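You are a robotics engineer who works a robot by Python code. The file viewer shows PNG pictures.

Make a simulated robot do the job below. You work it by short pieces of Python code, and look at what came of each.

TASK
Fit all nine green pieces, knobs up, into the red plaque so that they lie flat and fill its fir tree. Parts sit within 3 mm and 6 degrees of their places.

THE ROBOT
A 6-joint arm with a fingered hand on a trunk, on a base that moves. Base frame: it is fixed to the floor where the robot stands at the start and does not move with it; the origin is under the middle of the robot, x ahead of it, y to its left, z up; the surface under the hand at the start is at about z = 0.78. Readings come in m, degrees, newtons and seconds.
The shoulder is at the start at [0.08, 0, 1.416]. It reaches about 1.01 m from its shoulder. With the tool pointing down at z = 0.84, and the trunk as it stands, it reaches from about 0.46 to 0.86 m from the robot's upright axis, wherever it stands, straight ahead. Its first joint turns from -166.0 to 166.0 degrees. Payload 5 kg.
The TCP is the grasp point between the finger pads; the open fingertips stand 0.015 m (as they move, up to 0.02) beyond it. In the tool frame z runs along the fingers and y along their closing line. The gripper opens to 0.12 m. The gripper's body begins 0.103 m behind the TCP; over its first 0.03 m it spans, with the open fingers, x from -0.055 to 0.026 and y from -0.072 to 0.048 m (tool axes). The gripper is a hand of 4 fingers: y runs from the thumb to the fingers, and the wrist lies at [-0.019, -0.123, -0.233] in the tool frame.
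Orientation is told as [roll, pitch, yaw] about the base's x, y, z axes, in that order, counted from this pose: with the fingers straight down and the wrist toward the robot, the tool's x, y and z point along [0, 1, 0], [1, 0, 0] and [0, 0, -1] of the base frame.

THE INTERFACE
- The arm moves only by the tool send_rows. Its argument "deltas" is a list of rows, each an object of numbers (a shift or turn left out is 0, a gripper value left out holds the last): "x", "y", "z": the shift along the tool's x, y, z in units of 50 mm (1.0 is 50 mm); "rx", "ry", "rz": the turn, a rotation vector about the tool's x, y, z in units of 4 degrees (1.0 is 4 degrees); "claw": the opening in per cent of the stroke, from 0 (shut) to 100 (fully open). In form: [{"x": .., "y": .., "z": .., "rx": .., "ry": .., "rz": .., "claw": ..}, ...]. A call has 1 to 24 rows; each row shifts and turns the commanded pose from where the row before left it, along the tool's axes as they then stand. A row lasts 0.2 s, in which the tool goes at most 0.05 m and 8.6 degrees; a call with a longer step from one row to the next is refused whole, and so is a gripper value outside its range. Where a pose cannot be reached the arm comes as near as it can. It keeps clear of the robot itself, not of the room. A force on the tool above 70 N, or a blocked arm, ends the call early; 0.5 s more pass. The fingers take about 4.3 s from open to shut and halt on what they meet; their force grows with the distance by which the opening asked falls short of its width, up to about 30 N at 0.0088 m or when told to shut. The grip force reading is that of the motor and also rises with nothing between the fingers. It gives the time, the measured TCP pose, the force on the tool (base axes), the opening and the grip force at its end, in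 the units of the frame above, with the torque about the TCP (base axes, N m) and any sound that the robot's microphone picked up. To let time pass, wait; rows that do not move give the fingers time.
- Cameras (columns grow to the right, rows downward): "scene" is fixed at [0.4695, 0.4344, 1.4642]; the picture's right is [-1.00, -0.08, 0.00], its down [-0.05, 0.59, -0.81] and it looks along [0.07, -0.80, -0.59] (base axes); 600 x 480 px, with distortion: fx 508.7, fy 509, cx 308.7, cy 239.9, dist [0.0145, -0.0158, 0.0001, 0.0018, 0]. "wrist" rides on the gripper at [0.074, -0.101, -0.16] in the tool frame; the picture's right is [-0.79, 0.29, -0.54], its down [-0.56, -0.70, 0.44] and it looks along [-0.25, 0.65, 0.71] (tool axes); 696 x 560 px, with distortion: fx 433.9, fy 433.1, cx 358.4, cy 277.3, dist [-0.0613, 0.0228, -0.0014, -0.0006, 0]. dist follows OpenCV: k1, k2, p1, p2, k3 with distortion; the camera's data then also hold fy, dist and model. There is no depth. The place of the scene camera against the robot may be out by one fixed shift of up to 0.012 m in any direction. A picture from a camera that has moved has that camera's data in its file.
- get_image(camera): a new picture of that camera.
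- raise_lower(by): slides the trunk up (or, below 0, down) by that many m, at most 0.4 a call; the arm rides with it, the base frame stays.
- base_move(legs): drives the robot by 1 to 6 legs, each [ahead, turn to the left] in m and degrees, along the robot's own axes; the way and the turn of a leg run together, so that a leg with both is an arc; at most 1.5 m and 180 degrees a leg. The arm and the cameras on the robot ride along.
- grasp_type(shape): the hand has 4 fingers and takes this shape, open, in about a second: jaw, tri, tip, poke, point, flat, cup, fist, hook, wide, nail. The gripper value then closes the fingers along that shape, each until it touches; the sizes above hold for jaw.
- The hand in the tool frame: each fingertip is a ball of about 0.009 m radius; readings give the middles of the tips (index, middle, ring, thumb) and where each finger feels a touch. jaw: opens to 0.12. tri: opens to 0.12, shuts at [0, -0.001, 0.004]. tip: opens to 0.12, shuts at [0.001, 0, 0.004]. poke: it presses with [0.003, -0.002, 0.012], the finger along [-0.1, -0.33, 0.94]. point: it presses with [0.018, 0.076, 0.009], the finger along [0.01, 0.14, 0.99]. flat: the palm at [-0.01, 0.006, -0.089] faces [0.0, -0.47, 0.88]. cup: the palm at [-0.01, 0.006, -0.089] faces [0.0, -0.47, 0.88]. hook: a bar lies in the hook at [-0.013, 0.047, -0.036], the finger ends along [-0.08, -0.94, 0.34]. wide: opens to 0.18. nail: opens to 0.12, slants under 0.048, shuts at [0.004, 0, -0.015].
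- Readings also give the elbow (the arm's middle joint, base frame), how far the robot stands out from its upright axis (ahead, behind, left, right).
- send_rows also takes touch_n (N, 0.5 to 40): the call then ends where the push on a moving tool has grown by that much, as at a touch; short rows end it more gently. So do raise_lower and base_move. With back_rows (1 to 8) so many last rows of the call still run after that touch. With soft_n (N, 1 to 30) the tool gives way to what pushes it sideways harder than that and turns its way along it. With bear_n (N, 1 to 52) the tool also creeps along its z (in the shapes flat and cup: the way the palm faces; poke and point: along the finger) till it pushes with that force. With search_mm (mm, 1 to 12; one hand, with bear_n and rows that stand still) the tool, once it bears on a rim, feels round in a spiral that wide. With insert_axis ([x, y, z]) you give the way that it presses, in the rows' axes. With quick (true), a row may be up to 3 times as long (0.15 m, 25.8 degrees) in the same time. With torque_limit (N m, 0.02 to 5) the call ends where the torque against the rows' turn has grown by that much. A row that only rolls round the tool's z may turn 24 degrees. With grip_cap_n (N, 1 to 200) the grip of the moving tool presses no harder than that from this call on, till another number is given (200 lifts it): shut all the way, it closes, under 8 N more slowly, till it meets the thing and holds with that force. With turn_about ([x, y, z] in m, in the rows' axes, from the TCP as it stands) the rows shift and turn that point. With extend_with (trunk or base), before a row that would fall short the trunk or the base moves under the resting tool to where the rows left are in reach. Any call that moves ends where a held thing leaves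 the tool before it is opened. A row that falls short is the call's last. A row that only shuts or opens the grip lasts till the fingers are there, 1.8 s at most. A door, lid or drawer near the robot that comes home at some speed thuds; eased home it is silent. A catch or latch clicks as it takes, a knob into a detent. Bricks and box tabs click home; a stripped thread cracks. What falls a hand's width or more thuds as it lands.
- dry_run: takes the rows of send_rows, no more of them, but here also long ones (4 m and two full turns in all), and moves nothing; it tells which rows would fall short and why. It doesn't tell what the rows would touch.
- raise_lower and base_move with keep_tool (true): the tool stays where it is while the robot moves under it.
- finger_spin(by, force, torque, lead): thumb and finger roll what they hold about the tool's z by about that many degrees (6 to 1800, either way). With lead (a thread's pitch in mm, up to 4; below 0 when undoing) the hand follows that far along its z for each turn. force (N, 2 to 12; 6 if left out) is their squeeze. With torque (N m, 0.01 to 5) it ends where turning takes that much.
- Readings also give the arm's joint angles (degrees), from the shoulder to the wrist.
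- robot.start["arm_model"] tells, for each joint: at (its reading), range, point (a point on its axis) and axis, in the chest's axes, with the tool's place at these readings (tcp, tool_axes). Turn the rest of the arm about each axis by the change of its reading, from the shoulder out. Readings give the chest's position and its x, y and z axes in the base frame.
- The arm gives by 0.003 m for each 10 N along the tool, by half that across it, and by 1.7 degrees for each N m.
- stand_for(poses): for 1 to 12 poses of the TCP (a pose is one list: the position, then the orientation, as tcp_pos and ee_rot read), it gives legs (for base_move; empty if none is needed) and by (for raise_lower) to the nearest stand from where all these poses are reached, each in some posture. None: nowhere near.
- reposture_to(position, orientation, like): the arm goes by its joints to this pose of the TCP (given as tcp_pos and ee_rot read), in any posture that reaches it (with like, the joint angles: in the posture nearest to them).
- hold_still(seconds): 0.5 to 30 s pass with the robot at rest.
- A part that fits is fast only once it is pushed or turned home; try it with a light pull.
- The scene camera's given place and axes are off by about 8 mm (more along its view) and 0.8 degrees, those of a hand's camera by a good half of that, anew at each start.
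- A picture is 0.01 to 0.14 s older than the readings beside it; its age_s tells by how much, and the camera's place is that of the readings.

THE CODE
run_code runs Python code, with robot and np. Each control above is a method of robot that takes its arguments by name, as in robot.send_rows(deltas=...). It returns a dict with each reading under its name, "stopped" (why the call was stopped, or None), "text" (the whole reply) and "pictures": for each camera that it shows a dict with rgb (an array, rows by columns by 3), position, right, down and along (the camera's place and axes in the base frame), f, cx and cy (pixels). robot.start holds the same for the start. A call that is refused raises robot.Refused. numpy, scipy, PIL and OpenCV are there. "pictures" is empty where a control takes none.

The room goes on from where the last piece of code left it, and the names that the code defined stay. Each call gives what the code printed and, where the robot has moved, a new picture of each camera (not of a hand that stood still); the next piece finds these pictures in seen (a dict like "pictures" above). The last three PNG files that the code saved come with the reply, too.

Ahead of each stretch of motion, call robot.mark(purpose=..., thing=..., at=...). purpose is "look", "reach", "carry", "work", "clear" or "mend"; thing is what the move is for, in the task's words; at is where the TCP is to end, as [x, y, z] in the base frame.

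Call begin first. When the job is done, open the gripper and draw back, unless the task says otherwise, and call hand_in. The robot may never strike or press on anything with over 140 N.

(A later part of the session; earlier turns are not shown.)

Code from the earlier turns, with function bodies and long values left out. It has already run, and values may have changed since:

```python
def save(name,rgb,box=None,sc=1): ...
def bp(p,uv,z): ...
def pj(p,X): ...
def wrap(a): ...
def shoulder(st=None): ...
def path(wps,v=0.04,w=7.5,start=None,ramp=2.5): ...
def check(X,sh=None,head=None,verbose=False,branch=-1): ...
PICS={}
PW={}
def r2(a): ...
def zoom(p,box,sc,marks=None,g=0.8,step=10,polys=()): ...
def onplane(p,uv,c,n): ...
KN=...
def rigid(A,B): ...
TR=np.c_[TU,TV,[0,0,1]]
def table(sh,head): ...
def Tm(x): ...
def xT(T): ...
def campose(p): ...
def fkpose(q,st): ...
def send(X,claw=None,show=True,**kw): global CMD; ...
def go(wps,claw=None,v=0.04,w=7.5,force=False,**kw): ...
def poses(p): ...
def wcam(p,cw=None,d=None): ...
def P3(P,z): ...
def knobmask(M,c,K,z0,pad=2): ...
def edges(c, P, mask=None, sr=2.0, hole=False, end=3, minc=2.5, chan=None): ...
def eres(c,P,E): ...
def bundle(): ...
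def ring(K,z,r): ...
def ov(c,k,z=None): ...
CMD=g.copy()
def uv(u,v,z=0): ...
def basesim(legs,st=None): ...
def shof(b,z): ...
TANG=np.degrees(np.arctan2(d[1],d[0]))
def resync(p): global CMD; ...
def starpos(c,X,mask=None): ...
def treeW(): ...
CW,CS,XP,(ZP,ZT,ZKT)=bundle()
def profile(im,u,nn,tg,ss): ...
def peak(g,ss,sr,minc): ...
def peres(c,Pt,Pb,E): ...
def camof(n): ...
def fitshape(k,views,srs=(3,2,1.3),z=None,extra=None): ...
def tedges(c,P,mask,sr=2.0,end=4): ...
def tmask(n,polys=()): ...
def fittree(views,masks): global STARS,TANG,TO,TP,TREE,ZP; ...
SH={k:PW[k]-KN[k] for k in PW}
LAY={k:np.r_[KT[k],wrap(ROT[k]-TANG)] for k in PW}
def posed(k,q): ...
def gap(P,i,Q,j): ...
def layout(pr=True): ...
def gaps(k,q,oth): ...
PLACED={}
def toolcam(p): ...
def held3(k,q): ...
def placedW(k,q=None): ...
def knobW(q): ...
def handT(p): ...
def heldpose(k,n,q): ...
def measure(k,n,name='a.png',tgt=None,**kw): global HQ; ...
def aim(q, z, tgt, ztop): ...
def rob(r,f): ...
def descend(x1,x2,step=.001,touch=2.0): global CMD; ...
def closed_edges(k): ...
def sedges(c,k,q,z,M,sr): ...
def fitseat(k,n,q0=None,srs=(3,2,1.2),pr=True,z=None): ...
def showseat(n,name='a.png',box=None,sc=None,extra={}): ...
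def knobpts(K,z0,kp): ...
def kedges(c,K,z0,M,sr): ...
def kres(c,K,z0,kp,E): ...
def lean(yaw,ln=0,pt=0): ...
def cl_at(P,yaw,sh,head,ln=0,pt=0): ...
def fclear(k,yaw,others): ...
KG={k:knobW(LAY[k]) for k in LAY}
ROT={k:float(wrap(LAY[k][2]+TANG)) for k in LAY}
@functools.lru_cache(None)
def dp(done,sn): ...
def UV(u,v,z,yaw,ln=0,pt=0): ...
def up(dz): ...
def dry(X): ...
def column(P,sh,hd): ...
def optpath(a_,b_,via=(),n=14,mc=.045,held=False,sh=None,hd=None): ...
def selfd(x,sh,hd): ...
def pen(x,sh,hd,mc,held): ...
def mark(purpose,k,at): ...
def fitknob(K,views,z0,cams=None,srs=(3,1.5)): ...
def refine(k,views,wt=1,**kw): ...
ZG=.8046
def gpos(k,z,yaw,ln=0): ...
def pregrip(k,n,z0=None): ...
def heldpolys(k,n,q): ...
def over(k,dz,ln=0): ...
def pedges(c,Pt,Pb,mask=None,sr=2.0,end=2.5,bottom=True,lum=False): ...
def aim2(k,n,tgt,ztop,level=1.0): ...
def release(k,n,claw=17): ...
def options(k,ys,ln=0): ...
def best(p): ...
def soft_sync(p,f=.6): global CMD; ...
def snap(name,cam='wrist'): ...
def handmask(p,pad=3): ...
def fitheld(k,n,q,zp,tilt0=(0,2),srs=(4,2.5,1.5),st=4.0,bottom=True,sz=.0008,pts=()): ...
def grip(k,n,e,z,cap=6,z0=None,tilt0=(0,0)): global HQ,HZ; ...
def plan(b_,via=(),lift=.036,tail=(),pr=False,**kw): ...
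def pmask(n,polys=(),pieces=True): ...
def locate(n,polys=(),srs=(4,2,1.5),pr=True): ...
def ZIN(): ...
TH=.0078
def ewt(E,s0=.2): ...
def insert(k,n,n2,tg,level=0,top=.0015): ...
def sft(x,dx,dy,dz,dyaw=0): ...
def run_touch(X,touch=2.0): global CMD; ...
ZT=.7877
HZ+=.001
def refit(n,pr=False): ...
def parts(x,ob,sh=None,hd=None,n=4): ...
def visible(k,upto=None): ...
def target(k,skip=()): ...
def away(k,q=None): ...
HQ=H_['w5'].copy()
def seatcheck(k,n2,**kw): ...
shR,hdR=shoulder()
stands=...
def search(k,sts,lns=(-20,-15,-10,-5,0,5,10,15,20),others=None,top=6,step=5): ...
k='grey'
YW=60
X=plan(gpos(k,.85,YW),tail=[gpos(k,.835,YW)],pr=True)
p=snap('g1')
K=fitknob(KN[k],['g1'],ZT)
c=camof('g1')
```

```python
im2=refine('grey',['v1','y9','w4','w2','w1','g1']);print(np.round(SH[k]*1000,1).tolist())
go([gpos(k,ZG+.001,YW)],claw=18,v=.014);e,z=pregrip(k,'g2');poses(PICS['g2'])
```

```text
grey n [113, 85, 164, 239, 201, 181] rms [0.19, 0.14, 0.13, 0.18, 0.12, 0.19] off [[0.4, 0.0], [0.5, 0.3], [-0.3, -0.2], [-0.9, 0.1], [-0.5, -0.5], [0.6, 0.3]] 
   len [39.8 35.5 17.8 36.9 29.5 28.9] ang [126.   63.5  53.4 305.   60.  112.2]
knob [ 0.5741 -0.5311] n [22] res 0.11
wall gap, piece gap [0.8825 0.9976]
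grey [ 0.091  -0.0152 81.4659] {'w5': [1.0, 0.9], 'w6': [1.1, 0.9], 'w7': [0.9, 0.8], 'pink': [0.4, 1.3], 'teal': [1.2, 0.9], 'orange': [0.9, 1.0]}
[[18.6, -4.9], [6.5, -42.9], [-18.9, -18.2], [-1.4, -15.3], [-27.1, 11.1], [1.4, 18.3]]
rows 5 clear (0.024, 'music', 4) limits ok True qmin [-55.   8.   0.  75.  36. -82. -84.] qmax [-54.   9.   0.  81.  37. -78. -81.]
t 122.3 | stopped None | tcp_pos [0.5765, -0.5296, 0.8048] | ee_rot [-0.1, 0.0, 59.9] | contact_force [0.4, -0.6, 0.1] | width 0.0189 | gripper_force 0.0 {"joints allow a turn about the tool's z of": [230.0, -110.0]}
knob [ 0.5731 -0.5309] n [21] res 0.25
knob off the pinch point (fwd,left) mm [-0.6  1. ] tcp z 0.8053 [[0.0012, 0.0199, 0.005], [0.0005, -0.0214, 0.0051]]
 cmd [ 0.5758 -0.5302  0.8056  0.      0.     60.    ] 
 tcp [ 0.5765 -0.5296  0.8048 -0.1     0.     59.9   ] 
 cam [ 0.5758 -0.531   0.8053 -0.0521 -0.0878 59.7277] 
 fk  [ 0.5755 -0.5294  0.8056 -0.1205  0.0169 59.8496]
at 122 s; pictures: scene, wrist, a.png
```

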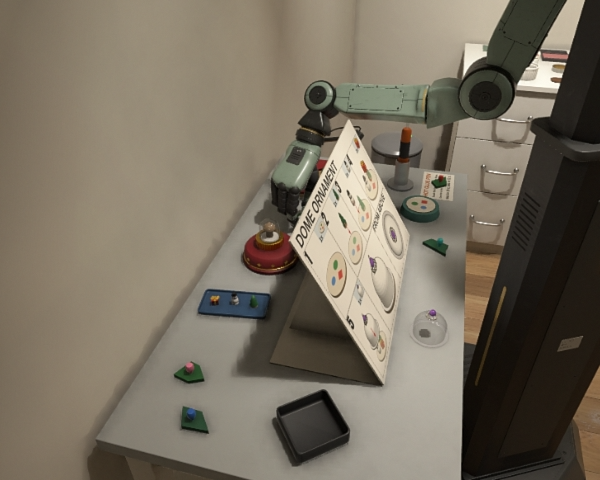

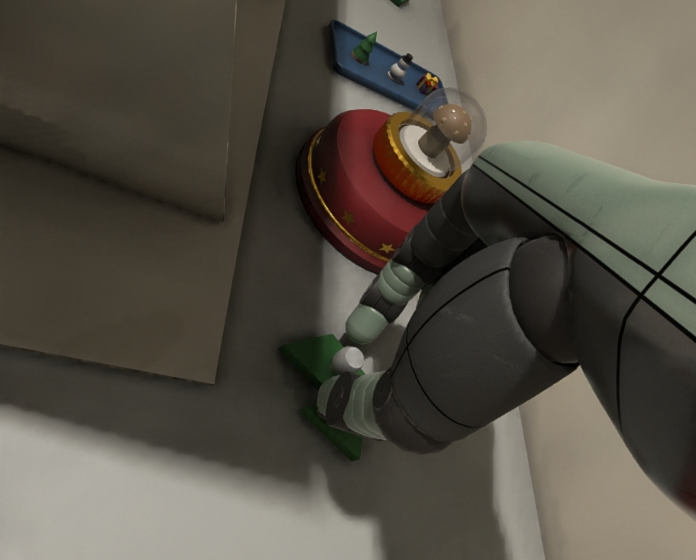

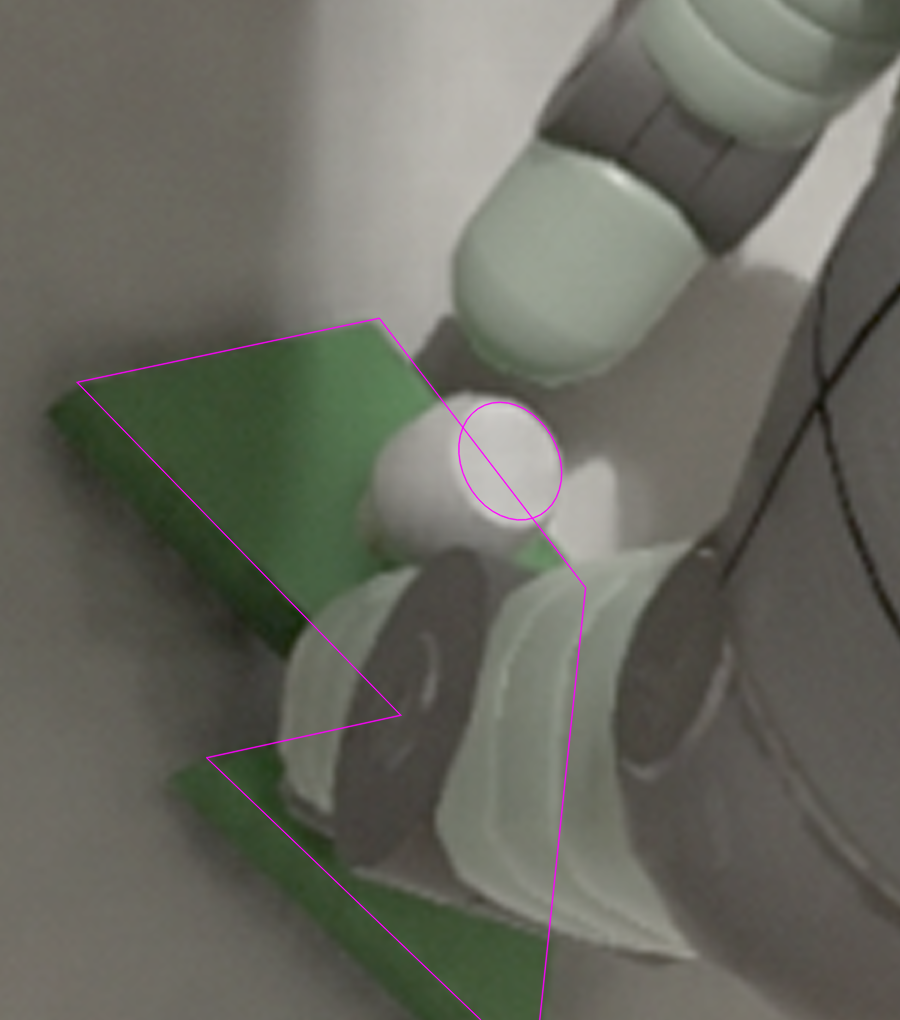

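```python
im2=refine('grey',['v1','y9','w2','w1','g1','g2']);print(np.round(SH[k]*1000,1).tolist())
grip(k,'g3',e,z);poses(PICS['g3'])
x0=CMD.copy();x1=np.r_[uv(.645,-.47,x0[2]),0,0,105]
X=np.vstack([up(.004),path([x0+(x1-x0)*.15+[0,0,.009,0,0,0],x0+(x1-x0)*.85+[0,0,.009,0,0,0],x1+[0,0,.005,0,0,0]],.04,8.0,start=up(.004))]);check(X);print(np.c_[X[:,:3]@TR,X[:,3:]])
```

```text
grey n [119, 85, 240, 202, 179, 146] rms [0.23, 0.17, 0.19, 0.12, 0.18, 0.27] off [[0.2, -0.1], [0.4, 0.1], [-1.0, -0.1], [-0.6, -0.6], [0.5, 0.2], [-0.1, 0.4]] 
   len [40.1 35.5 17.8 36.9 28.6 29.1] ang [124.1  63.3  53.3 305.2  60.1 114. ]
knob [ 0.5731 -0.5309] n [21] res 0.25
wall gap, piece gap [0.9013 1.0027]
grey [ 0.091  -0.0156 81.35  ] {'w5': [0.9, 0.9], 'w6': [1.1, 0.9], 'w7': [0.9, 0.9], 'pink': [1.0, 1.0], 'teal': [1.2, 0.9], 'orange': [0.9, 1.0]}
[[19.0, -4.7], [6.9, -42.9], [-18.5, -18.2], [-1.0, -15.4], [-26.7, 11.1], [0.9, 18.2]]
t 123.8 | stopped None | tcp_pos [0.5751, -0.5295, 0.8038] | ee_rot [-0.1, 0.0, 59.9] | contact_force [-0.1, 0.0, 0.0] | width 0.0058 | gripper_force 6.5 {'touch': [[0.0028, 0.0052, 0.0056], None, None, [-0.0006, -0.0067, 0.0042]], "joints allow a turn about the tool's z of": [230.0, -110.0]}
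[[0.0021, 0.0124, 0.0058], [-0.0014, -0.0148, 0.0039]] -0.015693772742753374
held [ -1.51   0.62 -15.58 -53.48  -0.13  -0.2 ] sd [0.2 0.2 0.4 0.3 0.5 0.6] knob 15 0.57 {(4, 0.0): (23, -0.1), (0, 0.0): (13, -0.05), (3, 1.0): (24, -0.09), (1, 1.0): (35, -0.01), (2, 0.0): (5, -0.18), (3, 0.0): (20, -0.71), (1, 0.0): (31, -0.57)}
 cmd [ 0.5746 -0.5303  0.8049  0.      0.     60.    ] 
 tcp [ 0.5751 -0.5295  0.8038 -0.1     0.     59.9   ] 
 cam [ 0.5738 -0.5299  0.8026 -0.0351 -0.0112 59.7159] 
 fk  [ 0.574  -0.5298  0.8047 -0.1668  0.0237 59.7697]
rows 9 clear (0.026, 'music', 0) limits ok True qmin [ -54.    9.    0.   56.   30. -101. -125.] qmax [-52.  23.   0.  76.  37. -79. -83.]
[[  0.658   -0.4225   0.8089   0.       0.      60.    ]
 [  0.6573  -0.4248   0.8111   0.       0.      62.25  ]
 [  0.6558  -0.4304   0.8139   0.       0.      67.5   ]
 [  0.6536  -0.4383   0.8139   0.       0.      75.    ]
 [  0.6515  -0.4462   0.8139   0.       0.      82.5   ]
 [  0.6493  -0.4542   0.8139   0.       0.      90.    ]
 [  0.6472  -0.4621   0.8139   0.       0.      97.5   ]
 [  0.6456  -0.4676   0.8117   0.       0.     102.75  ]
 [  0.645   -0.47     0.8099   0.       0.     105.    ]]
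at 124 s; pictures: scene, wrist, a.png
```

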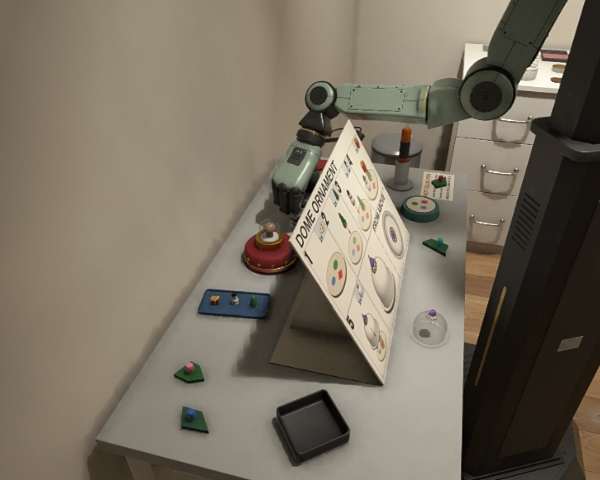

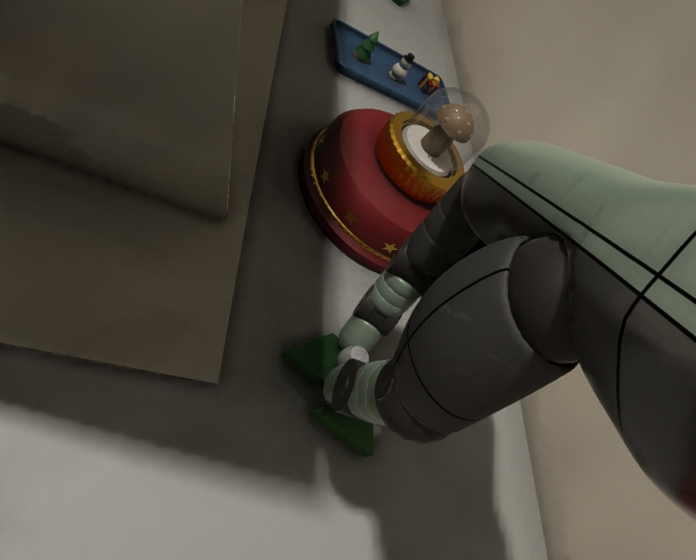

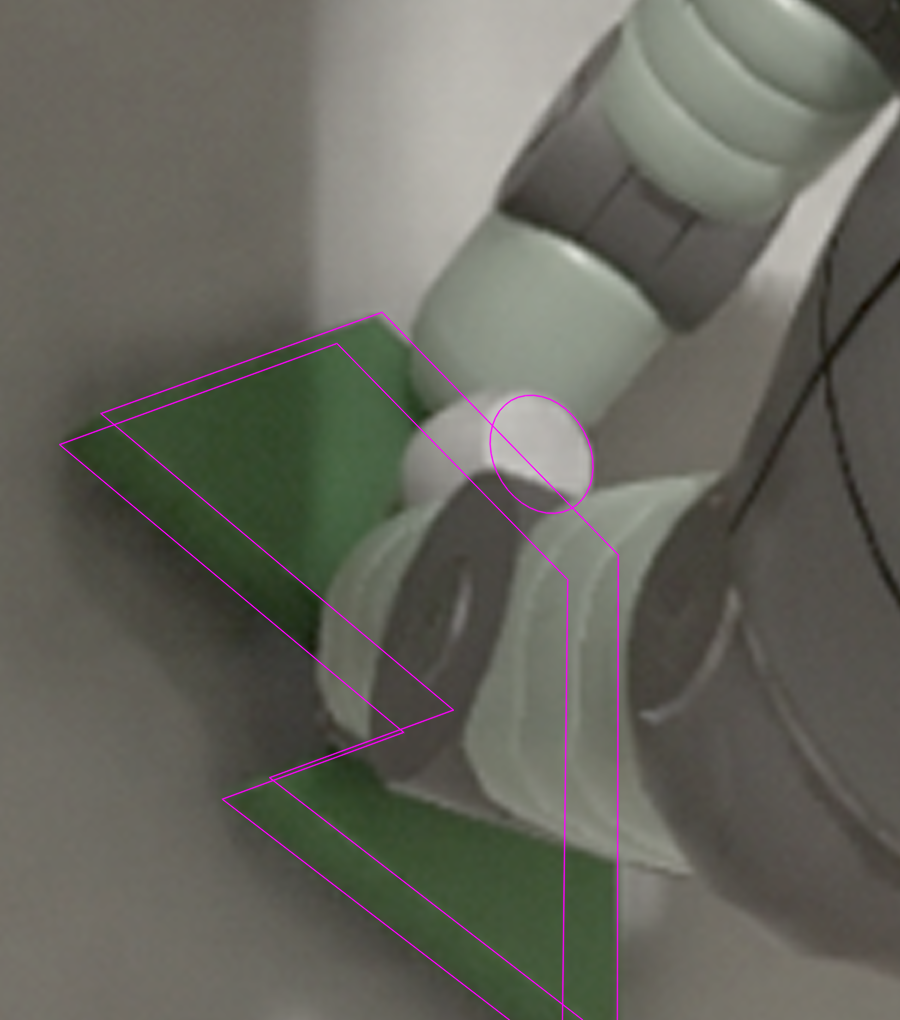

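```python
x1=np.r_[uv(.645,-.47,x0[2]),0,0,100]
X=np.vstack([up(.004),path([x0+(x1-x0)*.15+[0,0,.009,0,0,0],x0+(x1-x0)*.85+[0,0,.009,0,0,0],x1+[0,0,.005,0,0,0]],.04,8.0,start=up(.004)),x1+[0,0,.002,0,0,0],x1+[0,0,.0003,0,0,0]]);assert check(X)
mark('carry',k,x1);r=send(X);p=snap('g4');poses(p)
HQ=fitheld(k,'g4',HQ,HZ,(0,0),st=2);Rh,t_=handT(p);print(t_+Rh@HQ[:3])
```

```text
rows 11 clear (0.026, 'music', 0) limits ok True qmin [ -54.    9.    0.   57.   32.  -99. -121.] qmax [-52.  21.   0.  76.  37. -79. -83.]
t 126.4 | stopped None | tcp_pos [0.5552, -0.574, 0.8039] | ee_rot [0.0, -0.1, 99.8] | contact_force [0.1, -0.2, 0.5] | width 0.0055 | gripper_force 5.9 {'touch': [[0.0021, 0.0052, 0.0059], None, None, [0.0005, -0.0068, 0.0041]], "joints allow a turn about the tool's z of": [270.0, -60.0]}
 cmd [  0.5536  -0.5749   0.8052   0.       0.     100.    ] 
 tcp [ 0.5552 -0.574   0.8039  0.     -0.1    99.8   ] 
 cam [ 0.555  -0.5753  0.8052  0.0044 -0.2087 99.8518] 
 fk  [ 0.554  -0.5742  0.8055 -0.036  -0.11   99.7513]
held [ -1.44   0.54 -15.88 -54.74  -1.35   0.24] sd [0.2 0.2 0.4 0.4 0.6 0.7] knob 15 0.65 {(4, 0.0): (23, -0.08), (0, 0.0): (13, -0.04), (3, 1.0): (25, -0.14), (1, 1.0): (35, 0.06), (2, 0.0): (6, -0.32), (3, 0.0): (21, -0.14), (1, 0.0): (35, -0.39)}
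Traceback (most recent call last):
  File "code108", line 4, in <module>
    HQ=fitheld(k,'g4',HQ,HZ,(0,0),st=2);Rh,t_=handT(p);print(t_+Rh@HQ[:3])
                                              ~~~~~^^^
  File "code41", line 33, in handT
    x=p['best'];d=p.get('d',np.zeros(6));return Ro.from_rotvec(d[:3]).as_matrix()@Rtool(x[3:])@RB.T,x[:3]+d[3:]
      ~^^^^^^^^
KeyError: 'best'
at 126 s; pictures: scene, wrist
```

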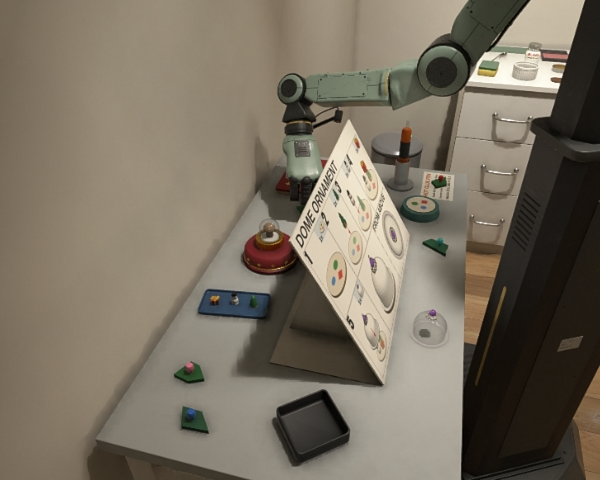

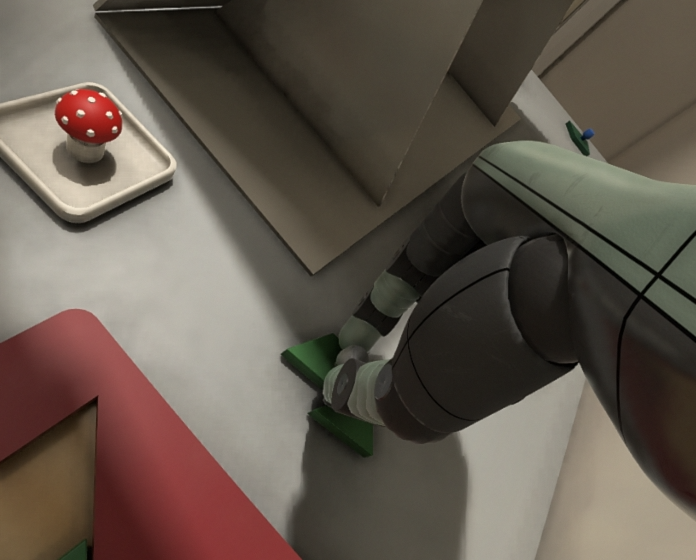

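```python
wcam(p);Rh,t_=handT(p);Xk=t_+Rh@HQ[:3];th_=p['best'][5]+HQ[3];print(Xk,th_)
def reframe(k,K,th_):
    SH[k]=SH[k]@r2(th_).T;LAY[k]=LAY[k]-[0,0,th_];KN[k]=np.array(K[:2]);PW[k]=SH[k]+KN[k];ROT[k]=float(wrap(LAY[k][2]+TANG))
old_=posed(k,LAY[k]);reframe(k,Xk,th_);assert np.abs(old_-posed(k,LAY[k])).max()<1e-9;print(ROT[k])
YW=42;xg=gpos(k,ZG+.001,YW);mark('reach',k,gpos(k,ZG,YW))
xa=CMD-[0,0,.0007,0,0,0];X=[xa,xa]+[xa+(xg-xa)*i/7+[0,0,.002*min(1,7-i),0,0,0] for i in range(1,8)];assert check(X)
r=send(X,claw=[None,20,None]);e,z=pregrip(k,'g5');poses(PICS['g5'])
```

```text
[ 0.5544 -0.576   0.789 ] 45.0562356738101
25.703218916328666
rows 9 clear (0.042, 'card', 8) limits ok True qmin [ -52.    3.    0.   57.   32.  -98. -121.] qmax [-48.  21.   0.  83.  37. -72. -73.]
t 129.6 | stopped None | tcp_pos [0.5548, -0.5745, 0.8054] | ee_rot [0.2, 0.0, 41.9] | contact_force [0.0, -0.2, 1.5] | width 0.0258 | gripper_force 0.0 {"joints allow a turn about the tool's z of": [210.0, -120.0]}
knob [ 0.5521 -0.576 ] n [22] res 0.21
knob off the pinch point (fwd,left) mm [-1.2  0.8] tcp z 0.8056 [[0.0003, 0.0219, 0.0048], [0.0003, -0.0222, 0.0046]]
 cmd [ 0.5563 -0.5756  0.8056  0.      0.     42.    ] 
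 tcp [ 0.5548 -0.5745  0.8054  0.2     0.     41.9   ] 
 cam [ 0.5559 -0.5755  0.8061  0.2596 -0.0474 41.9218] 
 fk  [ 0.5556 -0.5764  0.8054  0.2122 -0.0005 41.9142]
at 130 s; pictures: scene, wrist, a.png
```

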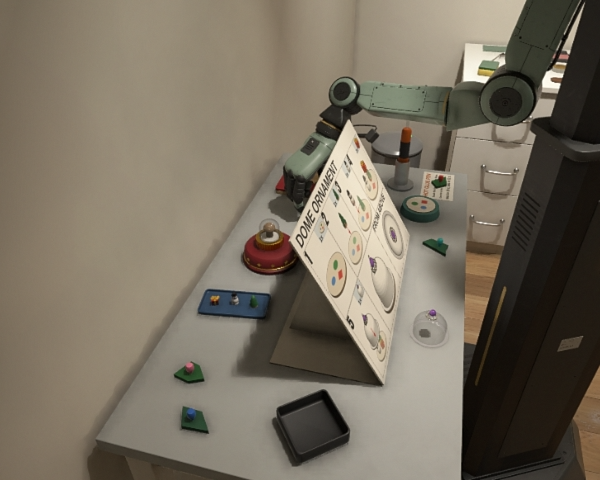

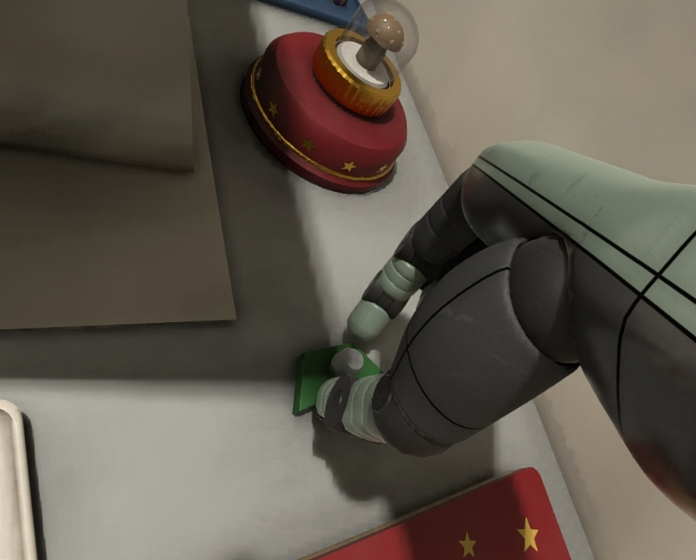

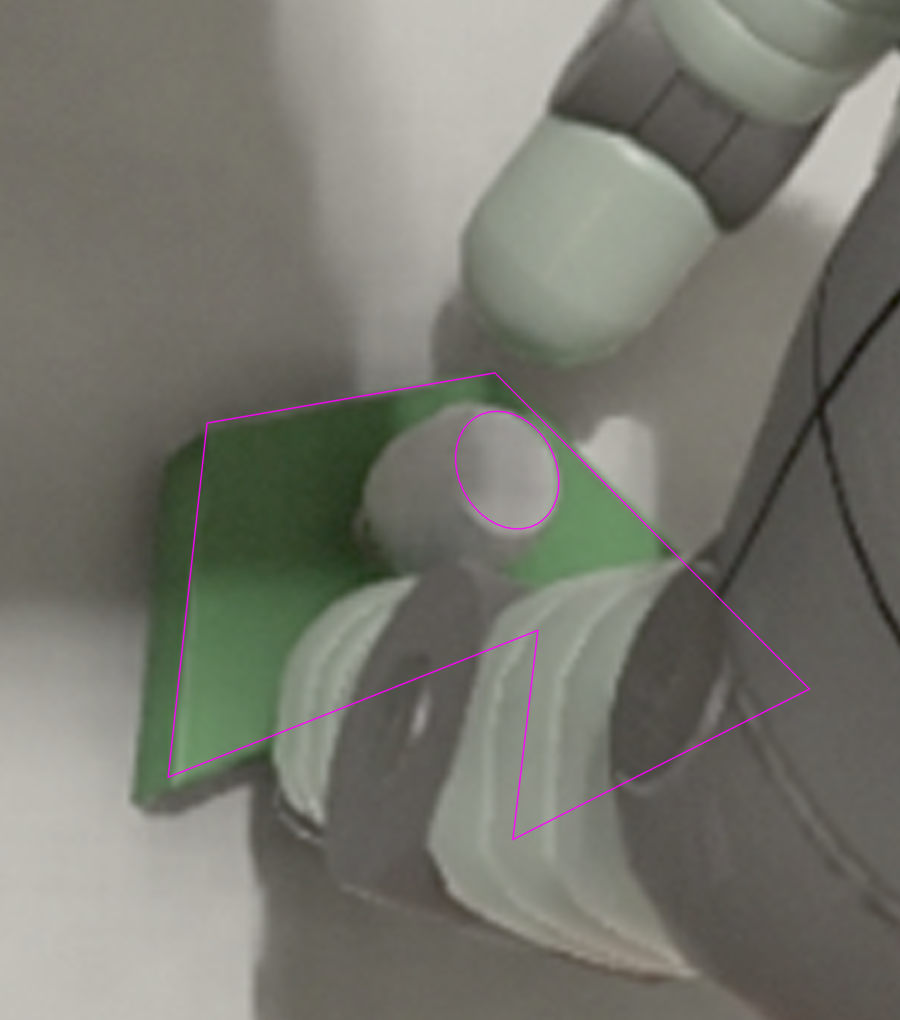

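```python
grip(k,'g6',e*.8,z-.0003);poses(PICS['g6']);print(over(k,.025))
```

```text
t 131.2 | stopped None | tcp_pos [0.5544, -0.5749, 0.805] | ee_rot [0.0, 0.1, 42.0] | contact_force [-0.8, -0.3, -0.8] | width 0.01 | gripper_force 6.2 {'touch': [[0.0025, 0.0074, 0.0049], None, None, [0.0008, -0.005, 0.0018]], "joints allow a turn about the tool's z of": [210.0, -120.0]}
[[0.0021, 0.0148, 0.0056], [0.0009, -0.0129, 0.0031]] -0.016790097489156795
held [  0.3    1.7  -17.22 -41.63  -1.83   1.53] sd [0.3 0.2 0.5 0.5 0.7 0.7] knob 17 0.25 {(3, 0.15): (9, -0.14), (5, 0.0): (15, 0.06), (4, 0.0): (21, -0.11), (4, 1.0): (27, 0.0)}
 cmd [ 0.5552 -0.5758  0.8049  0.      0.     42.    ] 
 tcp [ 0.5544 -0.5749  0.805   0.      0.1    42.    ] 
 cam [ 0.5561 -0.576   0.8053  0.0416 -0.0968 42.1047] 
 fk  [ 0.5552 -0.5751  0.8041  0.0872  0.0514 42.1337]
[ 0.558  -0.7595  0.8454  0.      0.     67.3371]
at 131 s; pictures: scene, wrist, a.png
```

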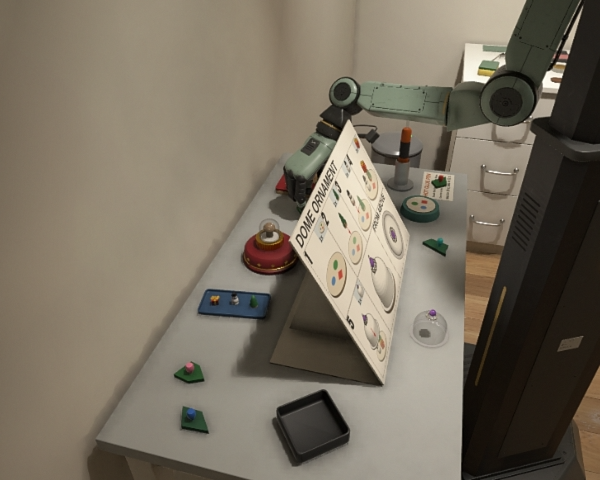

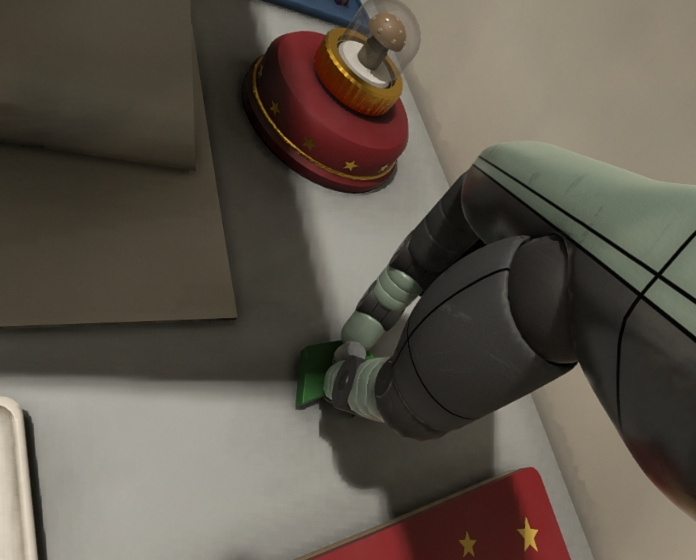

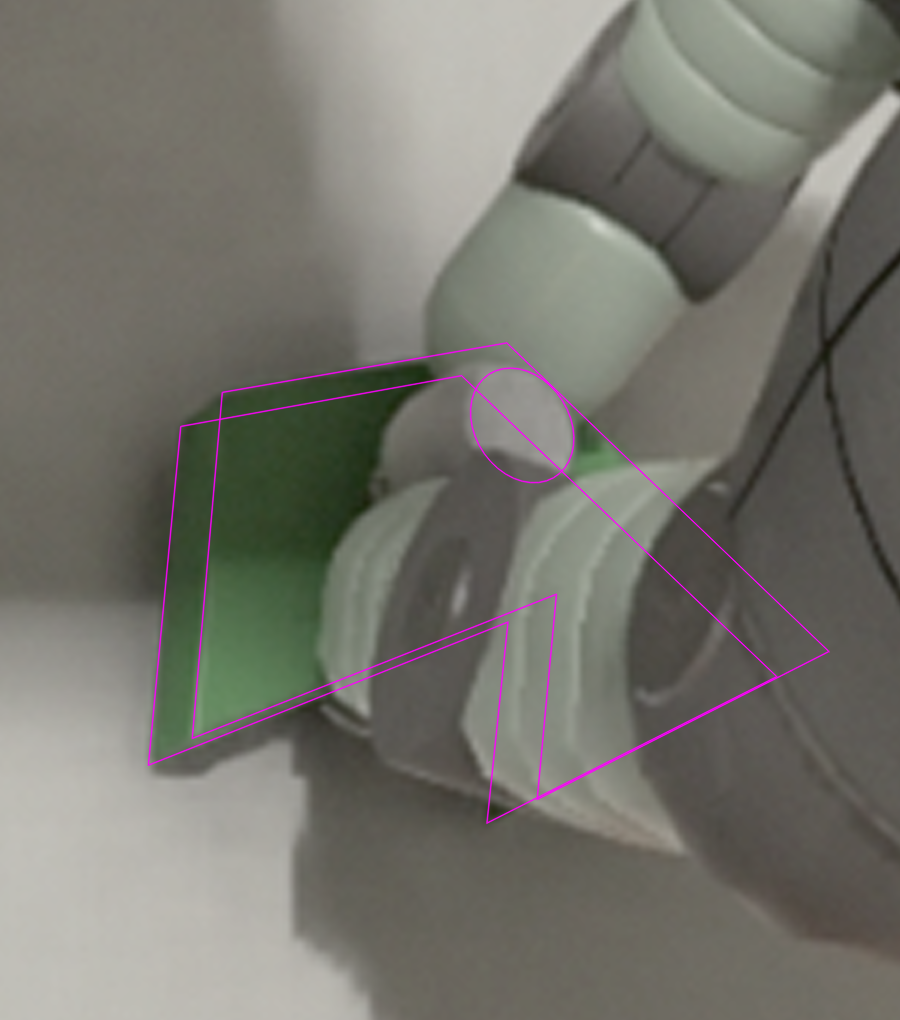

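```python
X=plan(over(k,.036),[UV(.67,-.55,.862,54)],tail=[over(k,.02)],lift=.042,pr=True)
mark('carry',k,over(k,-.006));r=send(X)
n='g7';p=snap(n);print(p['pin']);TL=(-1,1)
HQ=fitheld(k,n,HQ,HZ,tilt0=TL)
locate(n,heldpolys(k,n,HQ)[:2]);refit(n,True);tg=target(k)
q,z=measure(k,n,tgt=tg,sz=.0004,tilt0=TL);showseat(n,'b.png')
```

```text
rows 10 clear (0.042, 'card', 0) limits ok True qmin [ -48.    2.    0.   54.   34.  -96. -110.] qmax [-30.  27.   0.  90.  37. -73. -70.]
every row is in reach
clr [42, 42, 43, 61, 80, 74, 70, 66, 64, 64] cam 0.061
[[ 0.647 -0.471  0.812  0.     0.    42.   ]
 [ 0.647 -0.471  0.835  0.     0.    42.   ]
 [ 0.659 -0.52   0.853  0.107  0.141 48.964]
 [ 0.674 -0.593  0.854  0.167  0.121 59.247]
 [ 0.681 -0.651  0.852  0.     0.    67.337]]
t 133.7 | stopped None | tcp_pos [0.5587, -0.7571, 0.8406] | ee_rot [0.2, -0.1, 67.4] | contact_force [0.5, 0.1, 0.6] | width 0.0099 | gripper_force 6.2 {'touch': [[0.0009, 0.007, 0.0052], None, None, [-0.0008, -0.006, 0.0044]], "joints allow a turn about the tool's z of": [250.0, -40.0]}
[0.0005 0.0003]
held [  0.16   1.36 -17.21 -37.45  -0.9    2.55] sd [0.3 0.2 0.5 0.5 0.6 0.5] knob 15 0.26 {(4, 0.0): (27, -0.28), (0, 0.0): (1, 0.14), (3, 0.15): (8, -0.35), (5, 0.0): (15, -0.08), (4, 1.0): (27, 0.3)}
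loc [-2.99 -0.51 -1.11 -0.57 -0.52  0.56] stars 3 {0: -0.1, 2: 0.03, 4: -0.06, 5: -0.06, 6: 0.19, 7: -0.02, 9: -0.05, 10: 0.06}
seat yellow [-0.58 -0.16 -0.07] sd [0.05 0.08 0.2 ] {0: (49, 0.01), 1: (28, -0.31), 2: (30, 0.1), 3: (37, -0.2)} 
     {'w10': [0.3, 0.5], 'purple': [1.3, 1.0]}
seat purple [-0.29 -1.   -0.1 ] sd [0.07 0.07 0.26] {0: (20, -0.17), 1: (18, 0.09), 2: (29, -0.03), 3: (15, 0.19)} 
     {'white': [1.5, 1.8], 'orange': [-0.3, -0.3], 'yellow': [1.2, 1.3]}
seat orange [ 0.21 -0.09 -1.21] sd [0.08 0.08 0.23] {0: (22, 0.1), 1: (21, 0.65), 2: (29, 0.08), 3: (34, -1.41), 4: (15, 0.79), 5: (25, 0.1)} 
     {'w7': [0.4, 0.8], 'w8': [0.5, 0.6], 'w9': [0.6, 0.9], 'purple': [-0.1, 0.8]}
seat white [-0.28 -1.38 -0.05] sd [0.09 0.11 0.35] {0: (15, 0.72), 1: (21, -1.29), 2: (6, 0.22), 3: (13, 0.05), 4: (17, 0.12), 5: (19, -0.1)} 
     {'w0': [2.1, 2.0], 'w1': [0.6, 0.6], 'w2': [2.2, 2.3], 'purple': [0.5, 0.6]}
{'yellow': [-0.6, -0.2, -0.1], 'purple': [-0.3, -1.0, -0.1], 'orange': [0.2, -0.1, -1.2], 'white': [-0.3, -1.4, -0.0]}
target [ 0.38  0.47 -0.1 ] {'w5': [1.0, 1.1], 'w6': [1.4, 1.3], 'w7': [1.0, 1.1], 'orange': [1.4, 0.9]}
held [  0.     1.45 -16.96 -37.47  -0.92   2.56] sd [0.2 0.2 0.3 0.5 0.6 0.5] knob 15 0.27 {(4, 0.0): (27, -0.24), (0, 0.0): (1, 0.16), (3, 0.15): (8, -0.29), (5, 0.0): (15, -0.08), (4, 1.0): (27, 0.35)}
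loc [-2.99 -0.51 -1.11 -0.57 -0.52  0.56] stars 3 {0: -0.1, 2: 0.03, 4: -0.06, 5: -0.06, 6: 0.19, 7: -0.02, 9: -0.05, 10: 0.06}
piece-target (mm,mm,deg) [-0.49  0.31  4.32] underside over rim mm 20.64 tilt 2.7 
 gaps {'w5': [4.2, 1.6], 'w6': [2.5, 1.0], 'w7': [2.4, -0.3], 'orange': [2.8, 0.1]}
at 134 s; pictures: scene, wrist, a.png, b.png
```

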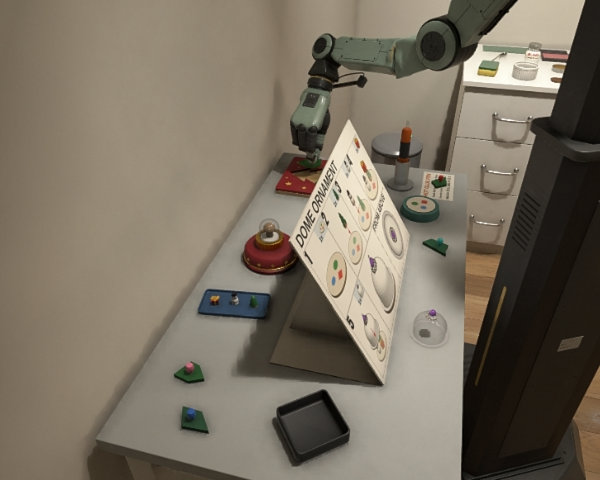

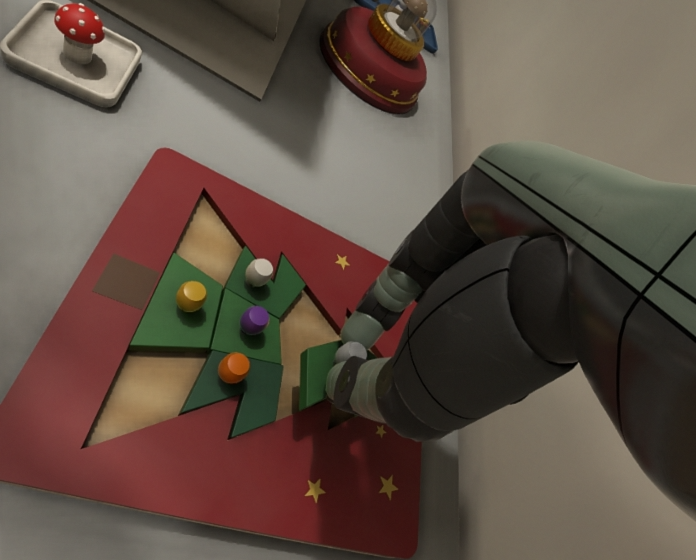

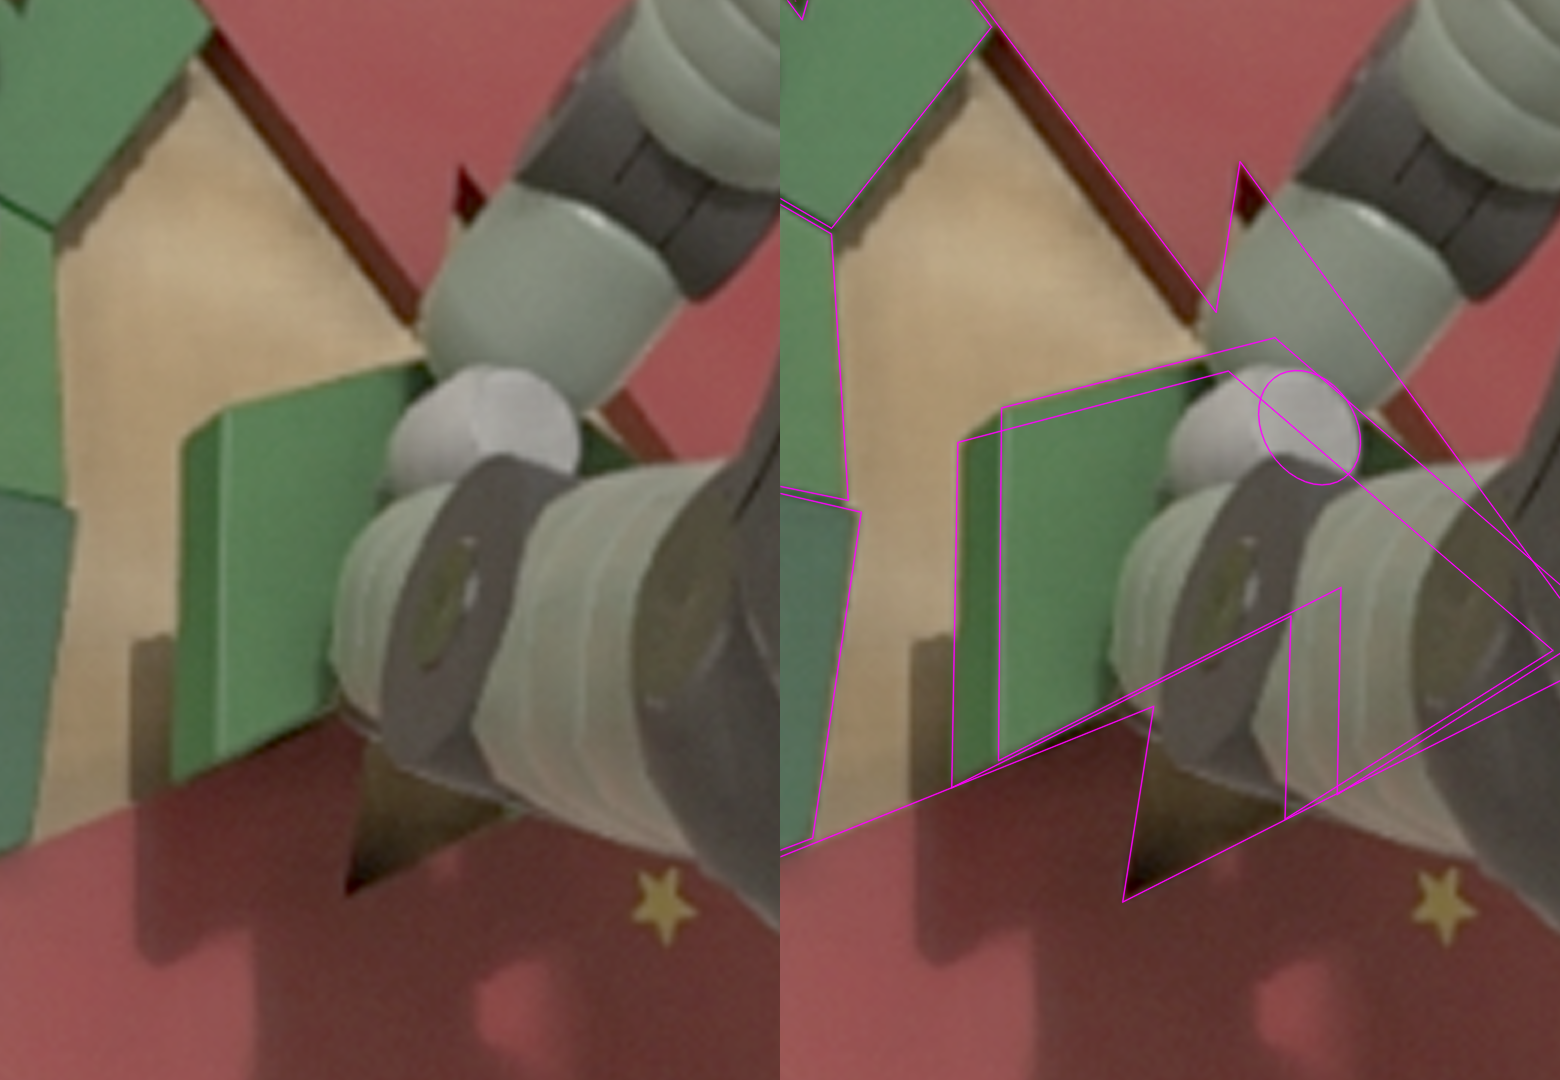

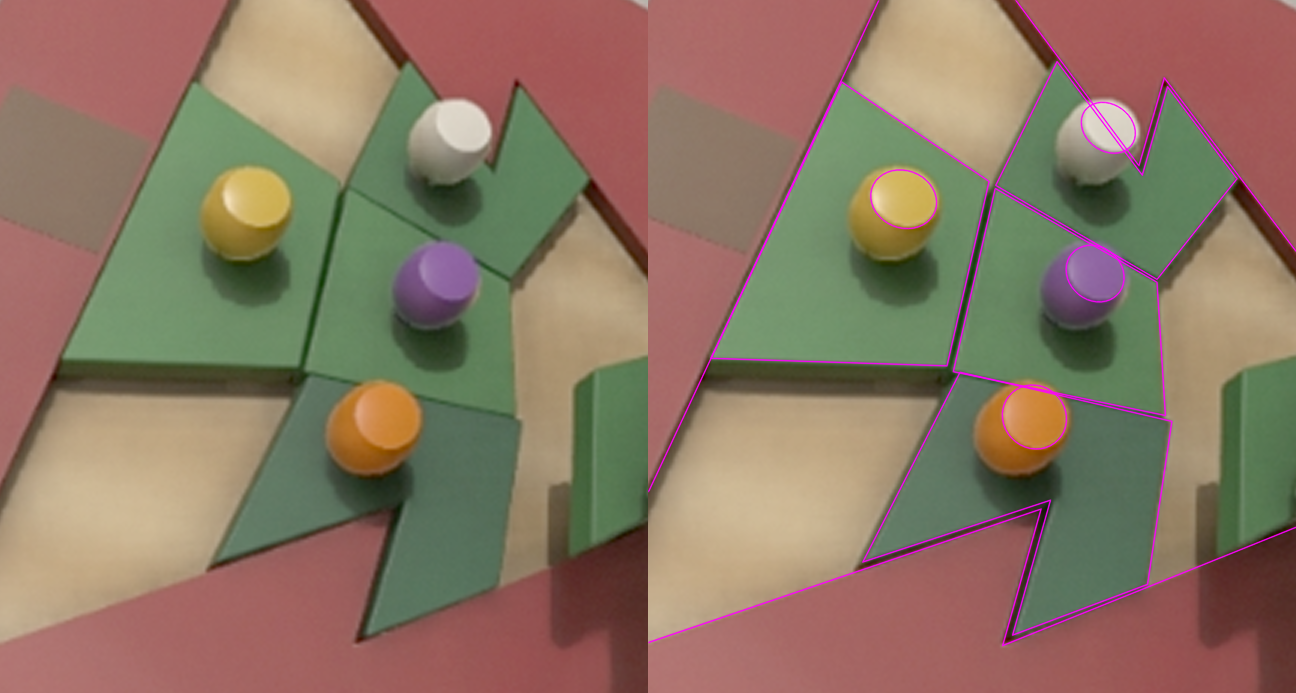

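```python
t1=LAY[k]+[.0018,.003,0];print(gaps(k,t1,PLACED))
X=[aim2(k,n,t1,ZP+TH+h/1000,level=.5) for h in (16,11.5,7,3.5,1,-1,-3,-4.3)]
print(X[-1]);assert check(X)
r=run_touch(X);n='g8';p=snap(n);poses(p);q,z=measure(k,n,tgt=LAY[k],sz=.0004,tilt0=TL,bottom=False);refit(n)
```

```text
{'w5': [2.2, 2.2], 'w6': [2.9, 2.7], 'w7': [2.3, 2.3], 'orange': [3.1, 2.5]}
[ 0.5602 -0.7582  0.8155  0.4481 -1.2774 63.11  ]
rows 8 clear (0.062, 'wall', 0) limits ok True qmin [ -30.   27.    0.   48.   37.  -92. -110.] qmax [ -30.   28.    0.   54.   37.  -89. -108.]
135.7 None [-0.1, 0.0, -0.8] [[0.0013, 0.0065, 0.0045], None, None, [0.0003, -0.0048, 0.004]]
 cmd [ 0.5602 -0.7582  0.8155  0.4481 -1.2774 63.11  ] 
 tcp [ 0.56   -0.758   0.8142  0.3    -1.7    63.4   ] 
 cam [ 0.5609 -0.7583  0.8148  0.4635 -1.596  63.312 ] 
 fk  [ 0.5613 -0.7575  0.8146  0.35   -1.5204 63.2569]
held [  0.06   1.94 -17.06 -39.93  -0.74   1.31] sd [0.2 0.2 0.3 0.4 0.6 0.4] knob 17 0.22 {(3, 0.15): (10, 0.02), (4, 0.0): (27, -0.0), (5, 0.0): (15, 0.03), (0, 0.0): (1, 0.03)}
loc [-2.55 -0.38 -2.82 -1.16 -0.23  0.34] stars 3 {0: -0.12, 2: 0.11, 7: 0.68, 9: -0.17, 10: 0.0}
piece-target (mm,mm,deg) [ 1.04  2.08 -2.46] underside over rim mm -5.41 tilt 0.5 
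 gaps {'w5': [0.5, 2.0], 'w6': [1.2, 1.8], 'w7': [1.5, 3.1], 'orange': [1.3, 1.9]}
{'yellow': [-0.6, -0.3, -0.1], 'purple': [-0.3, -1.2, -0.2], 'orange': [0.3, -0.1, -1.2], 'white': [-0.2, -1.6, 0.1]}
at 136 s; pictures: scene, wrist, a.png
```

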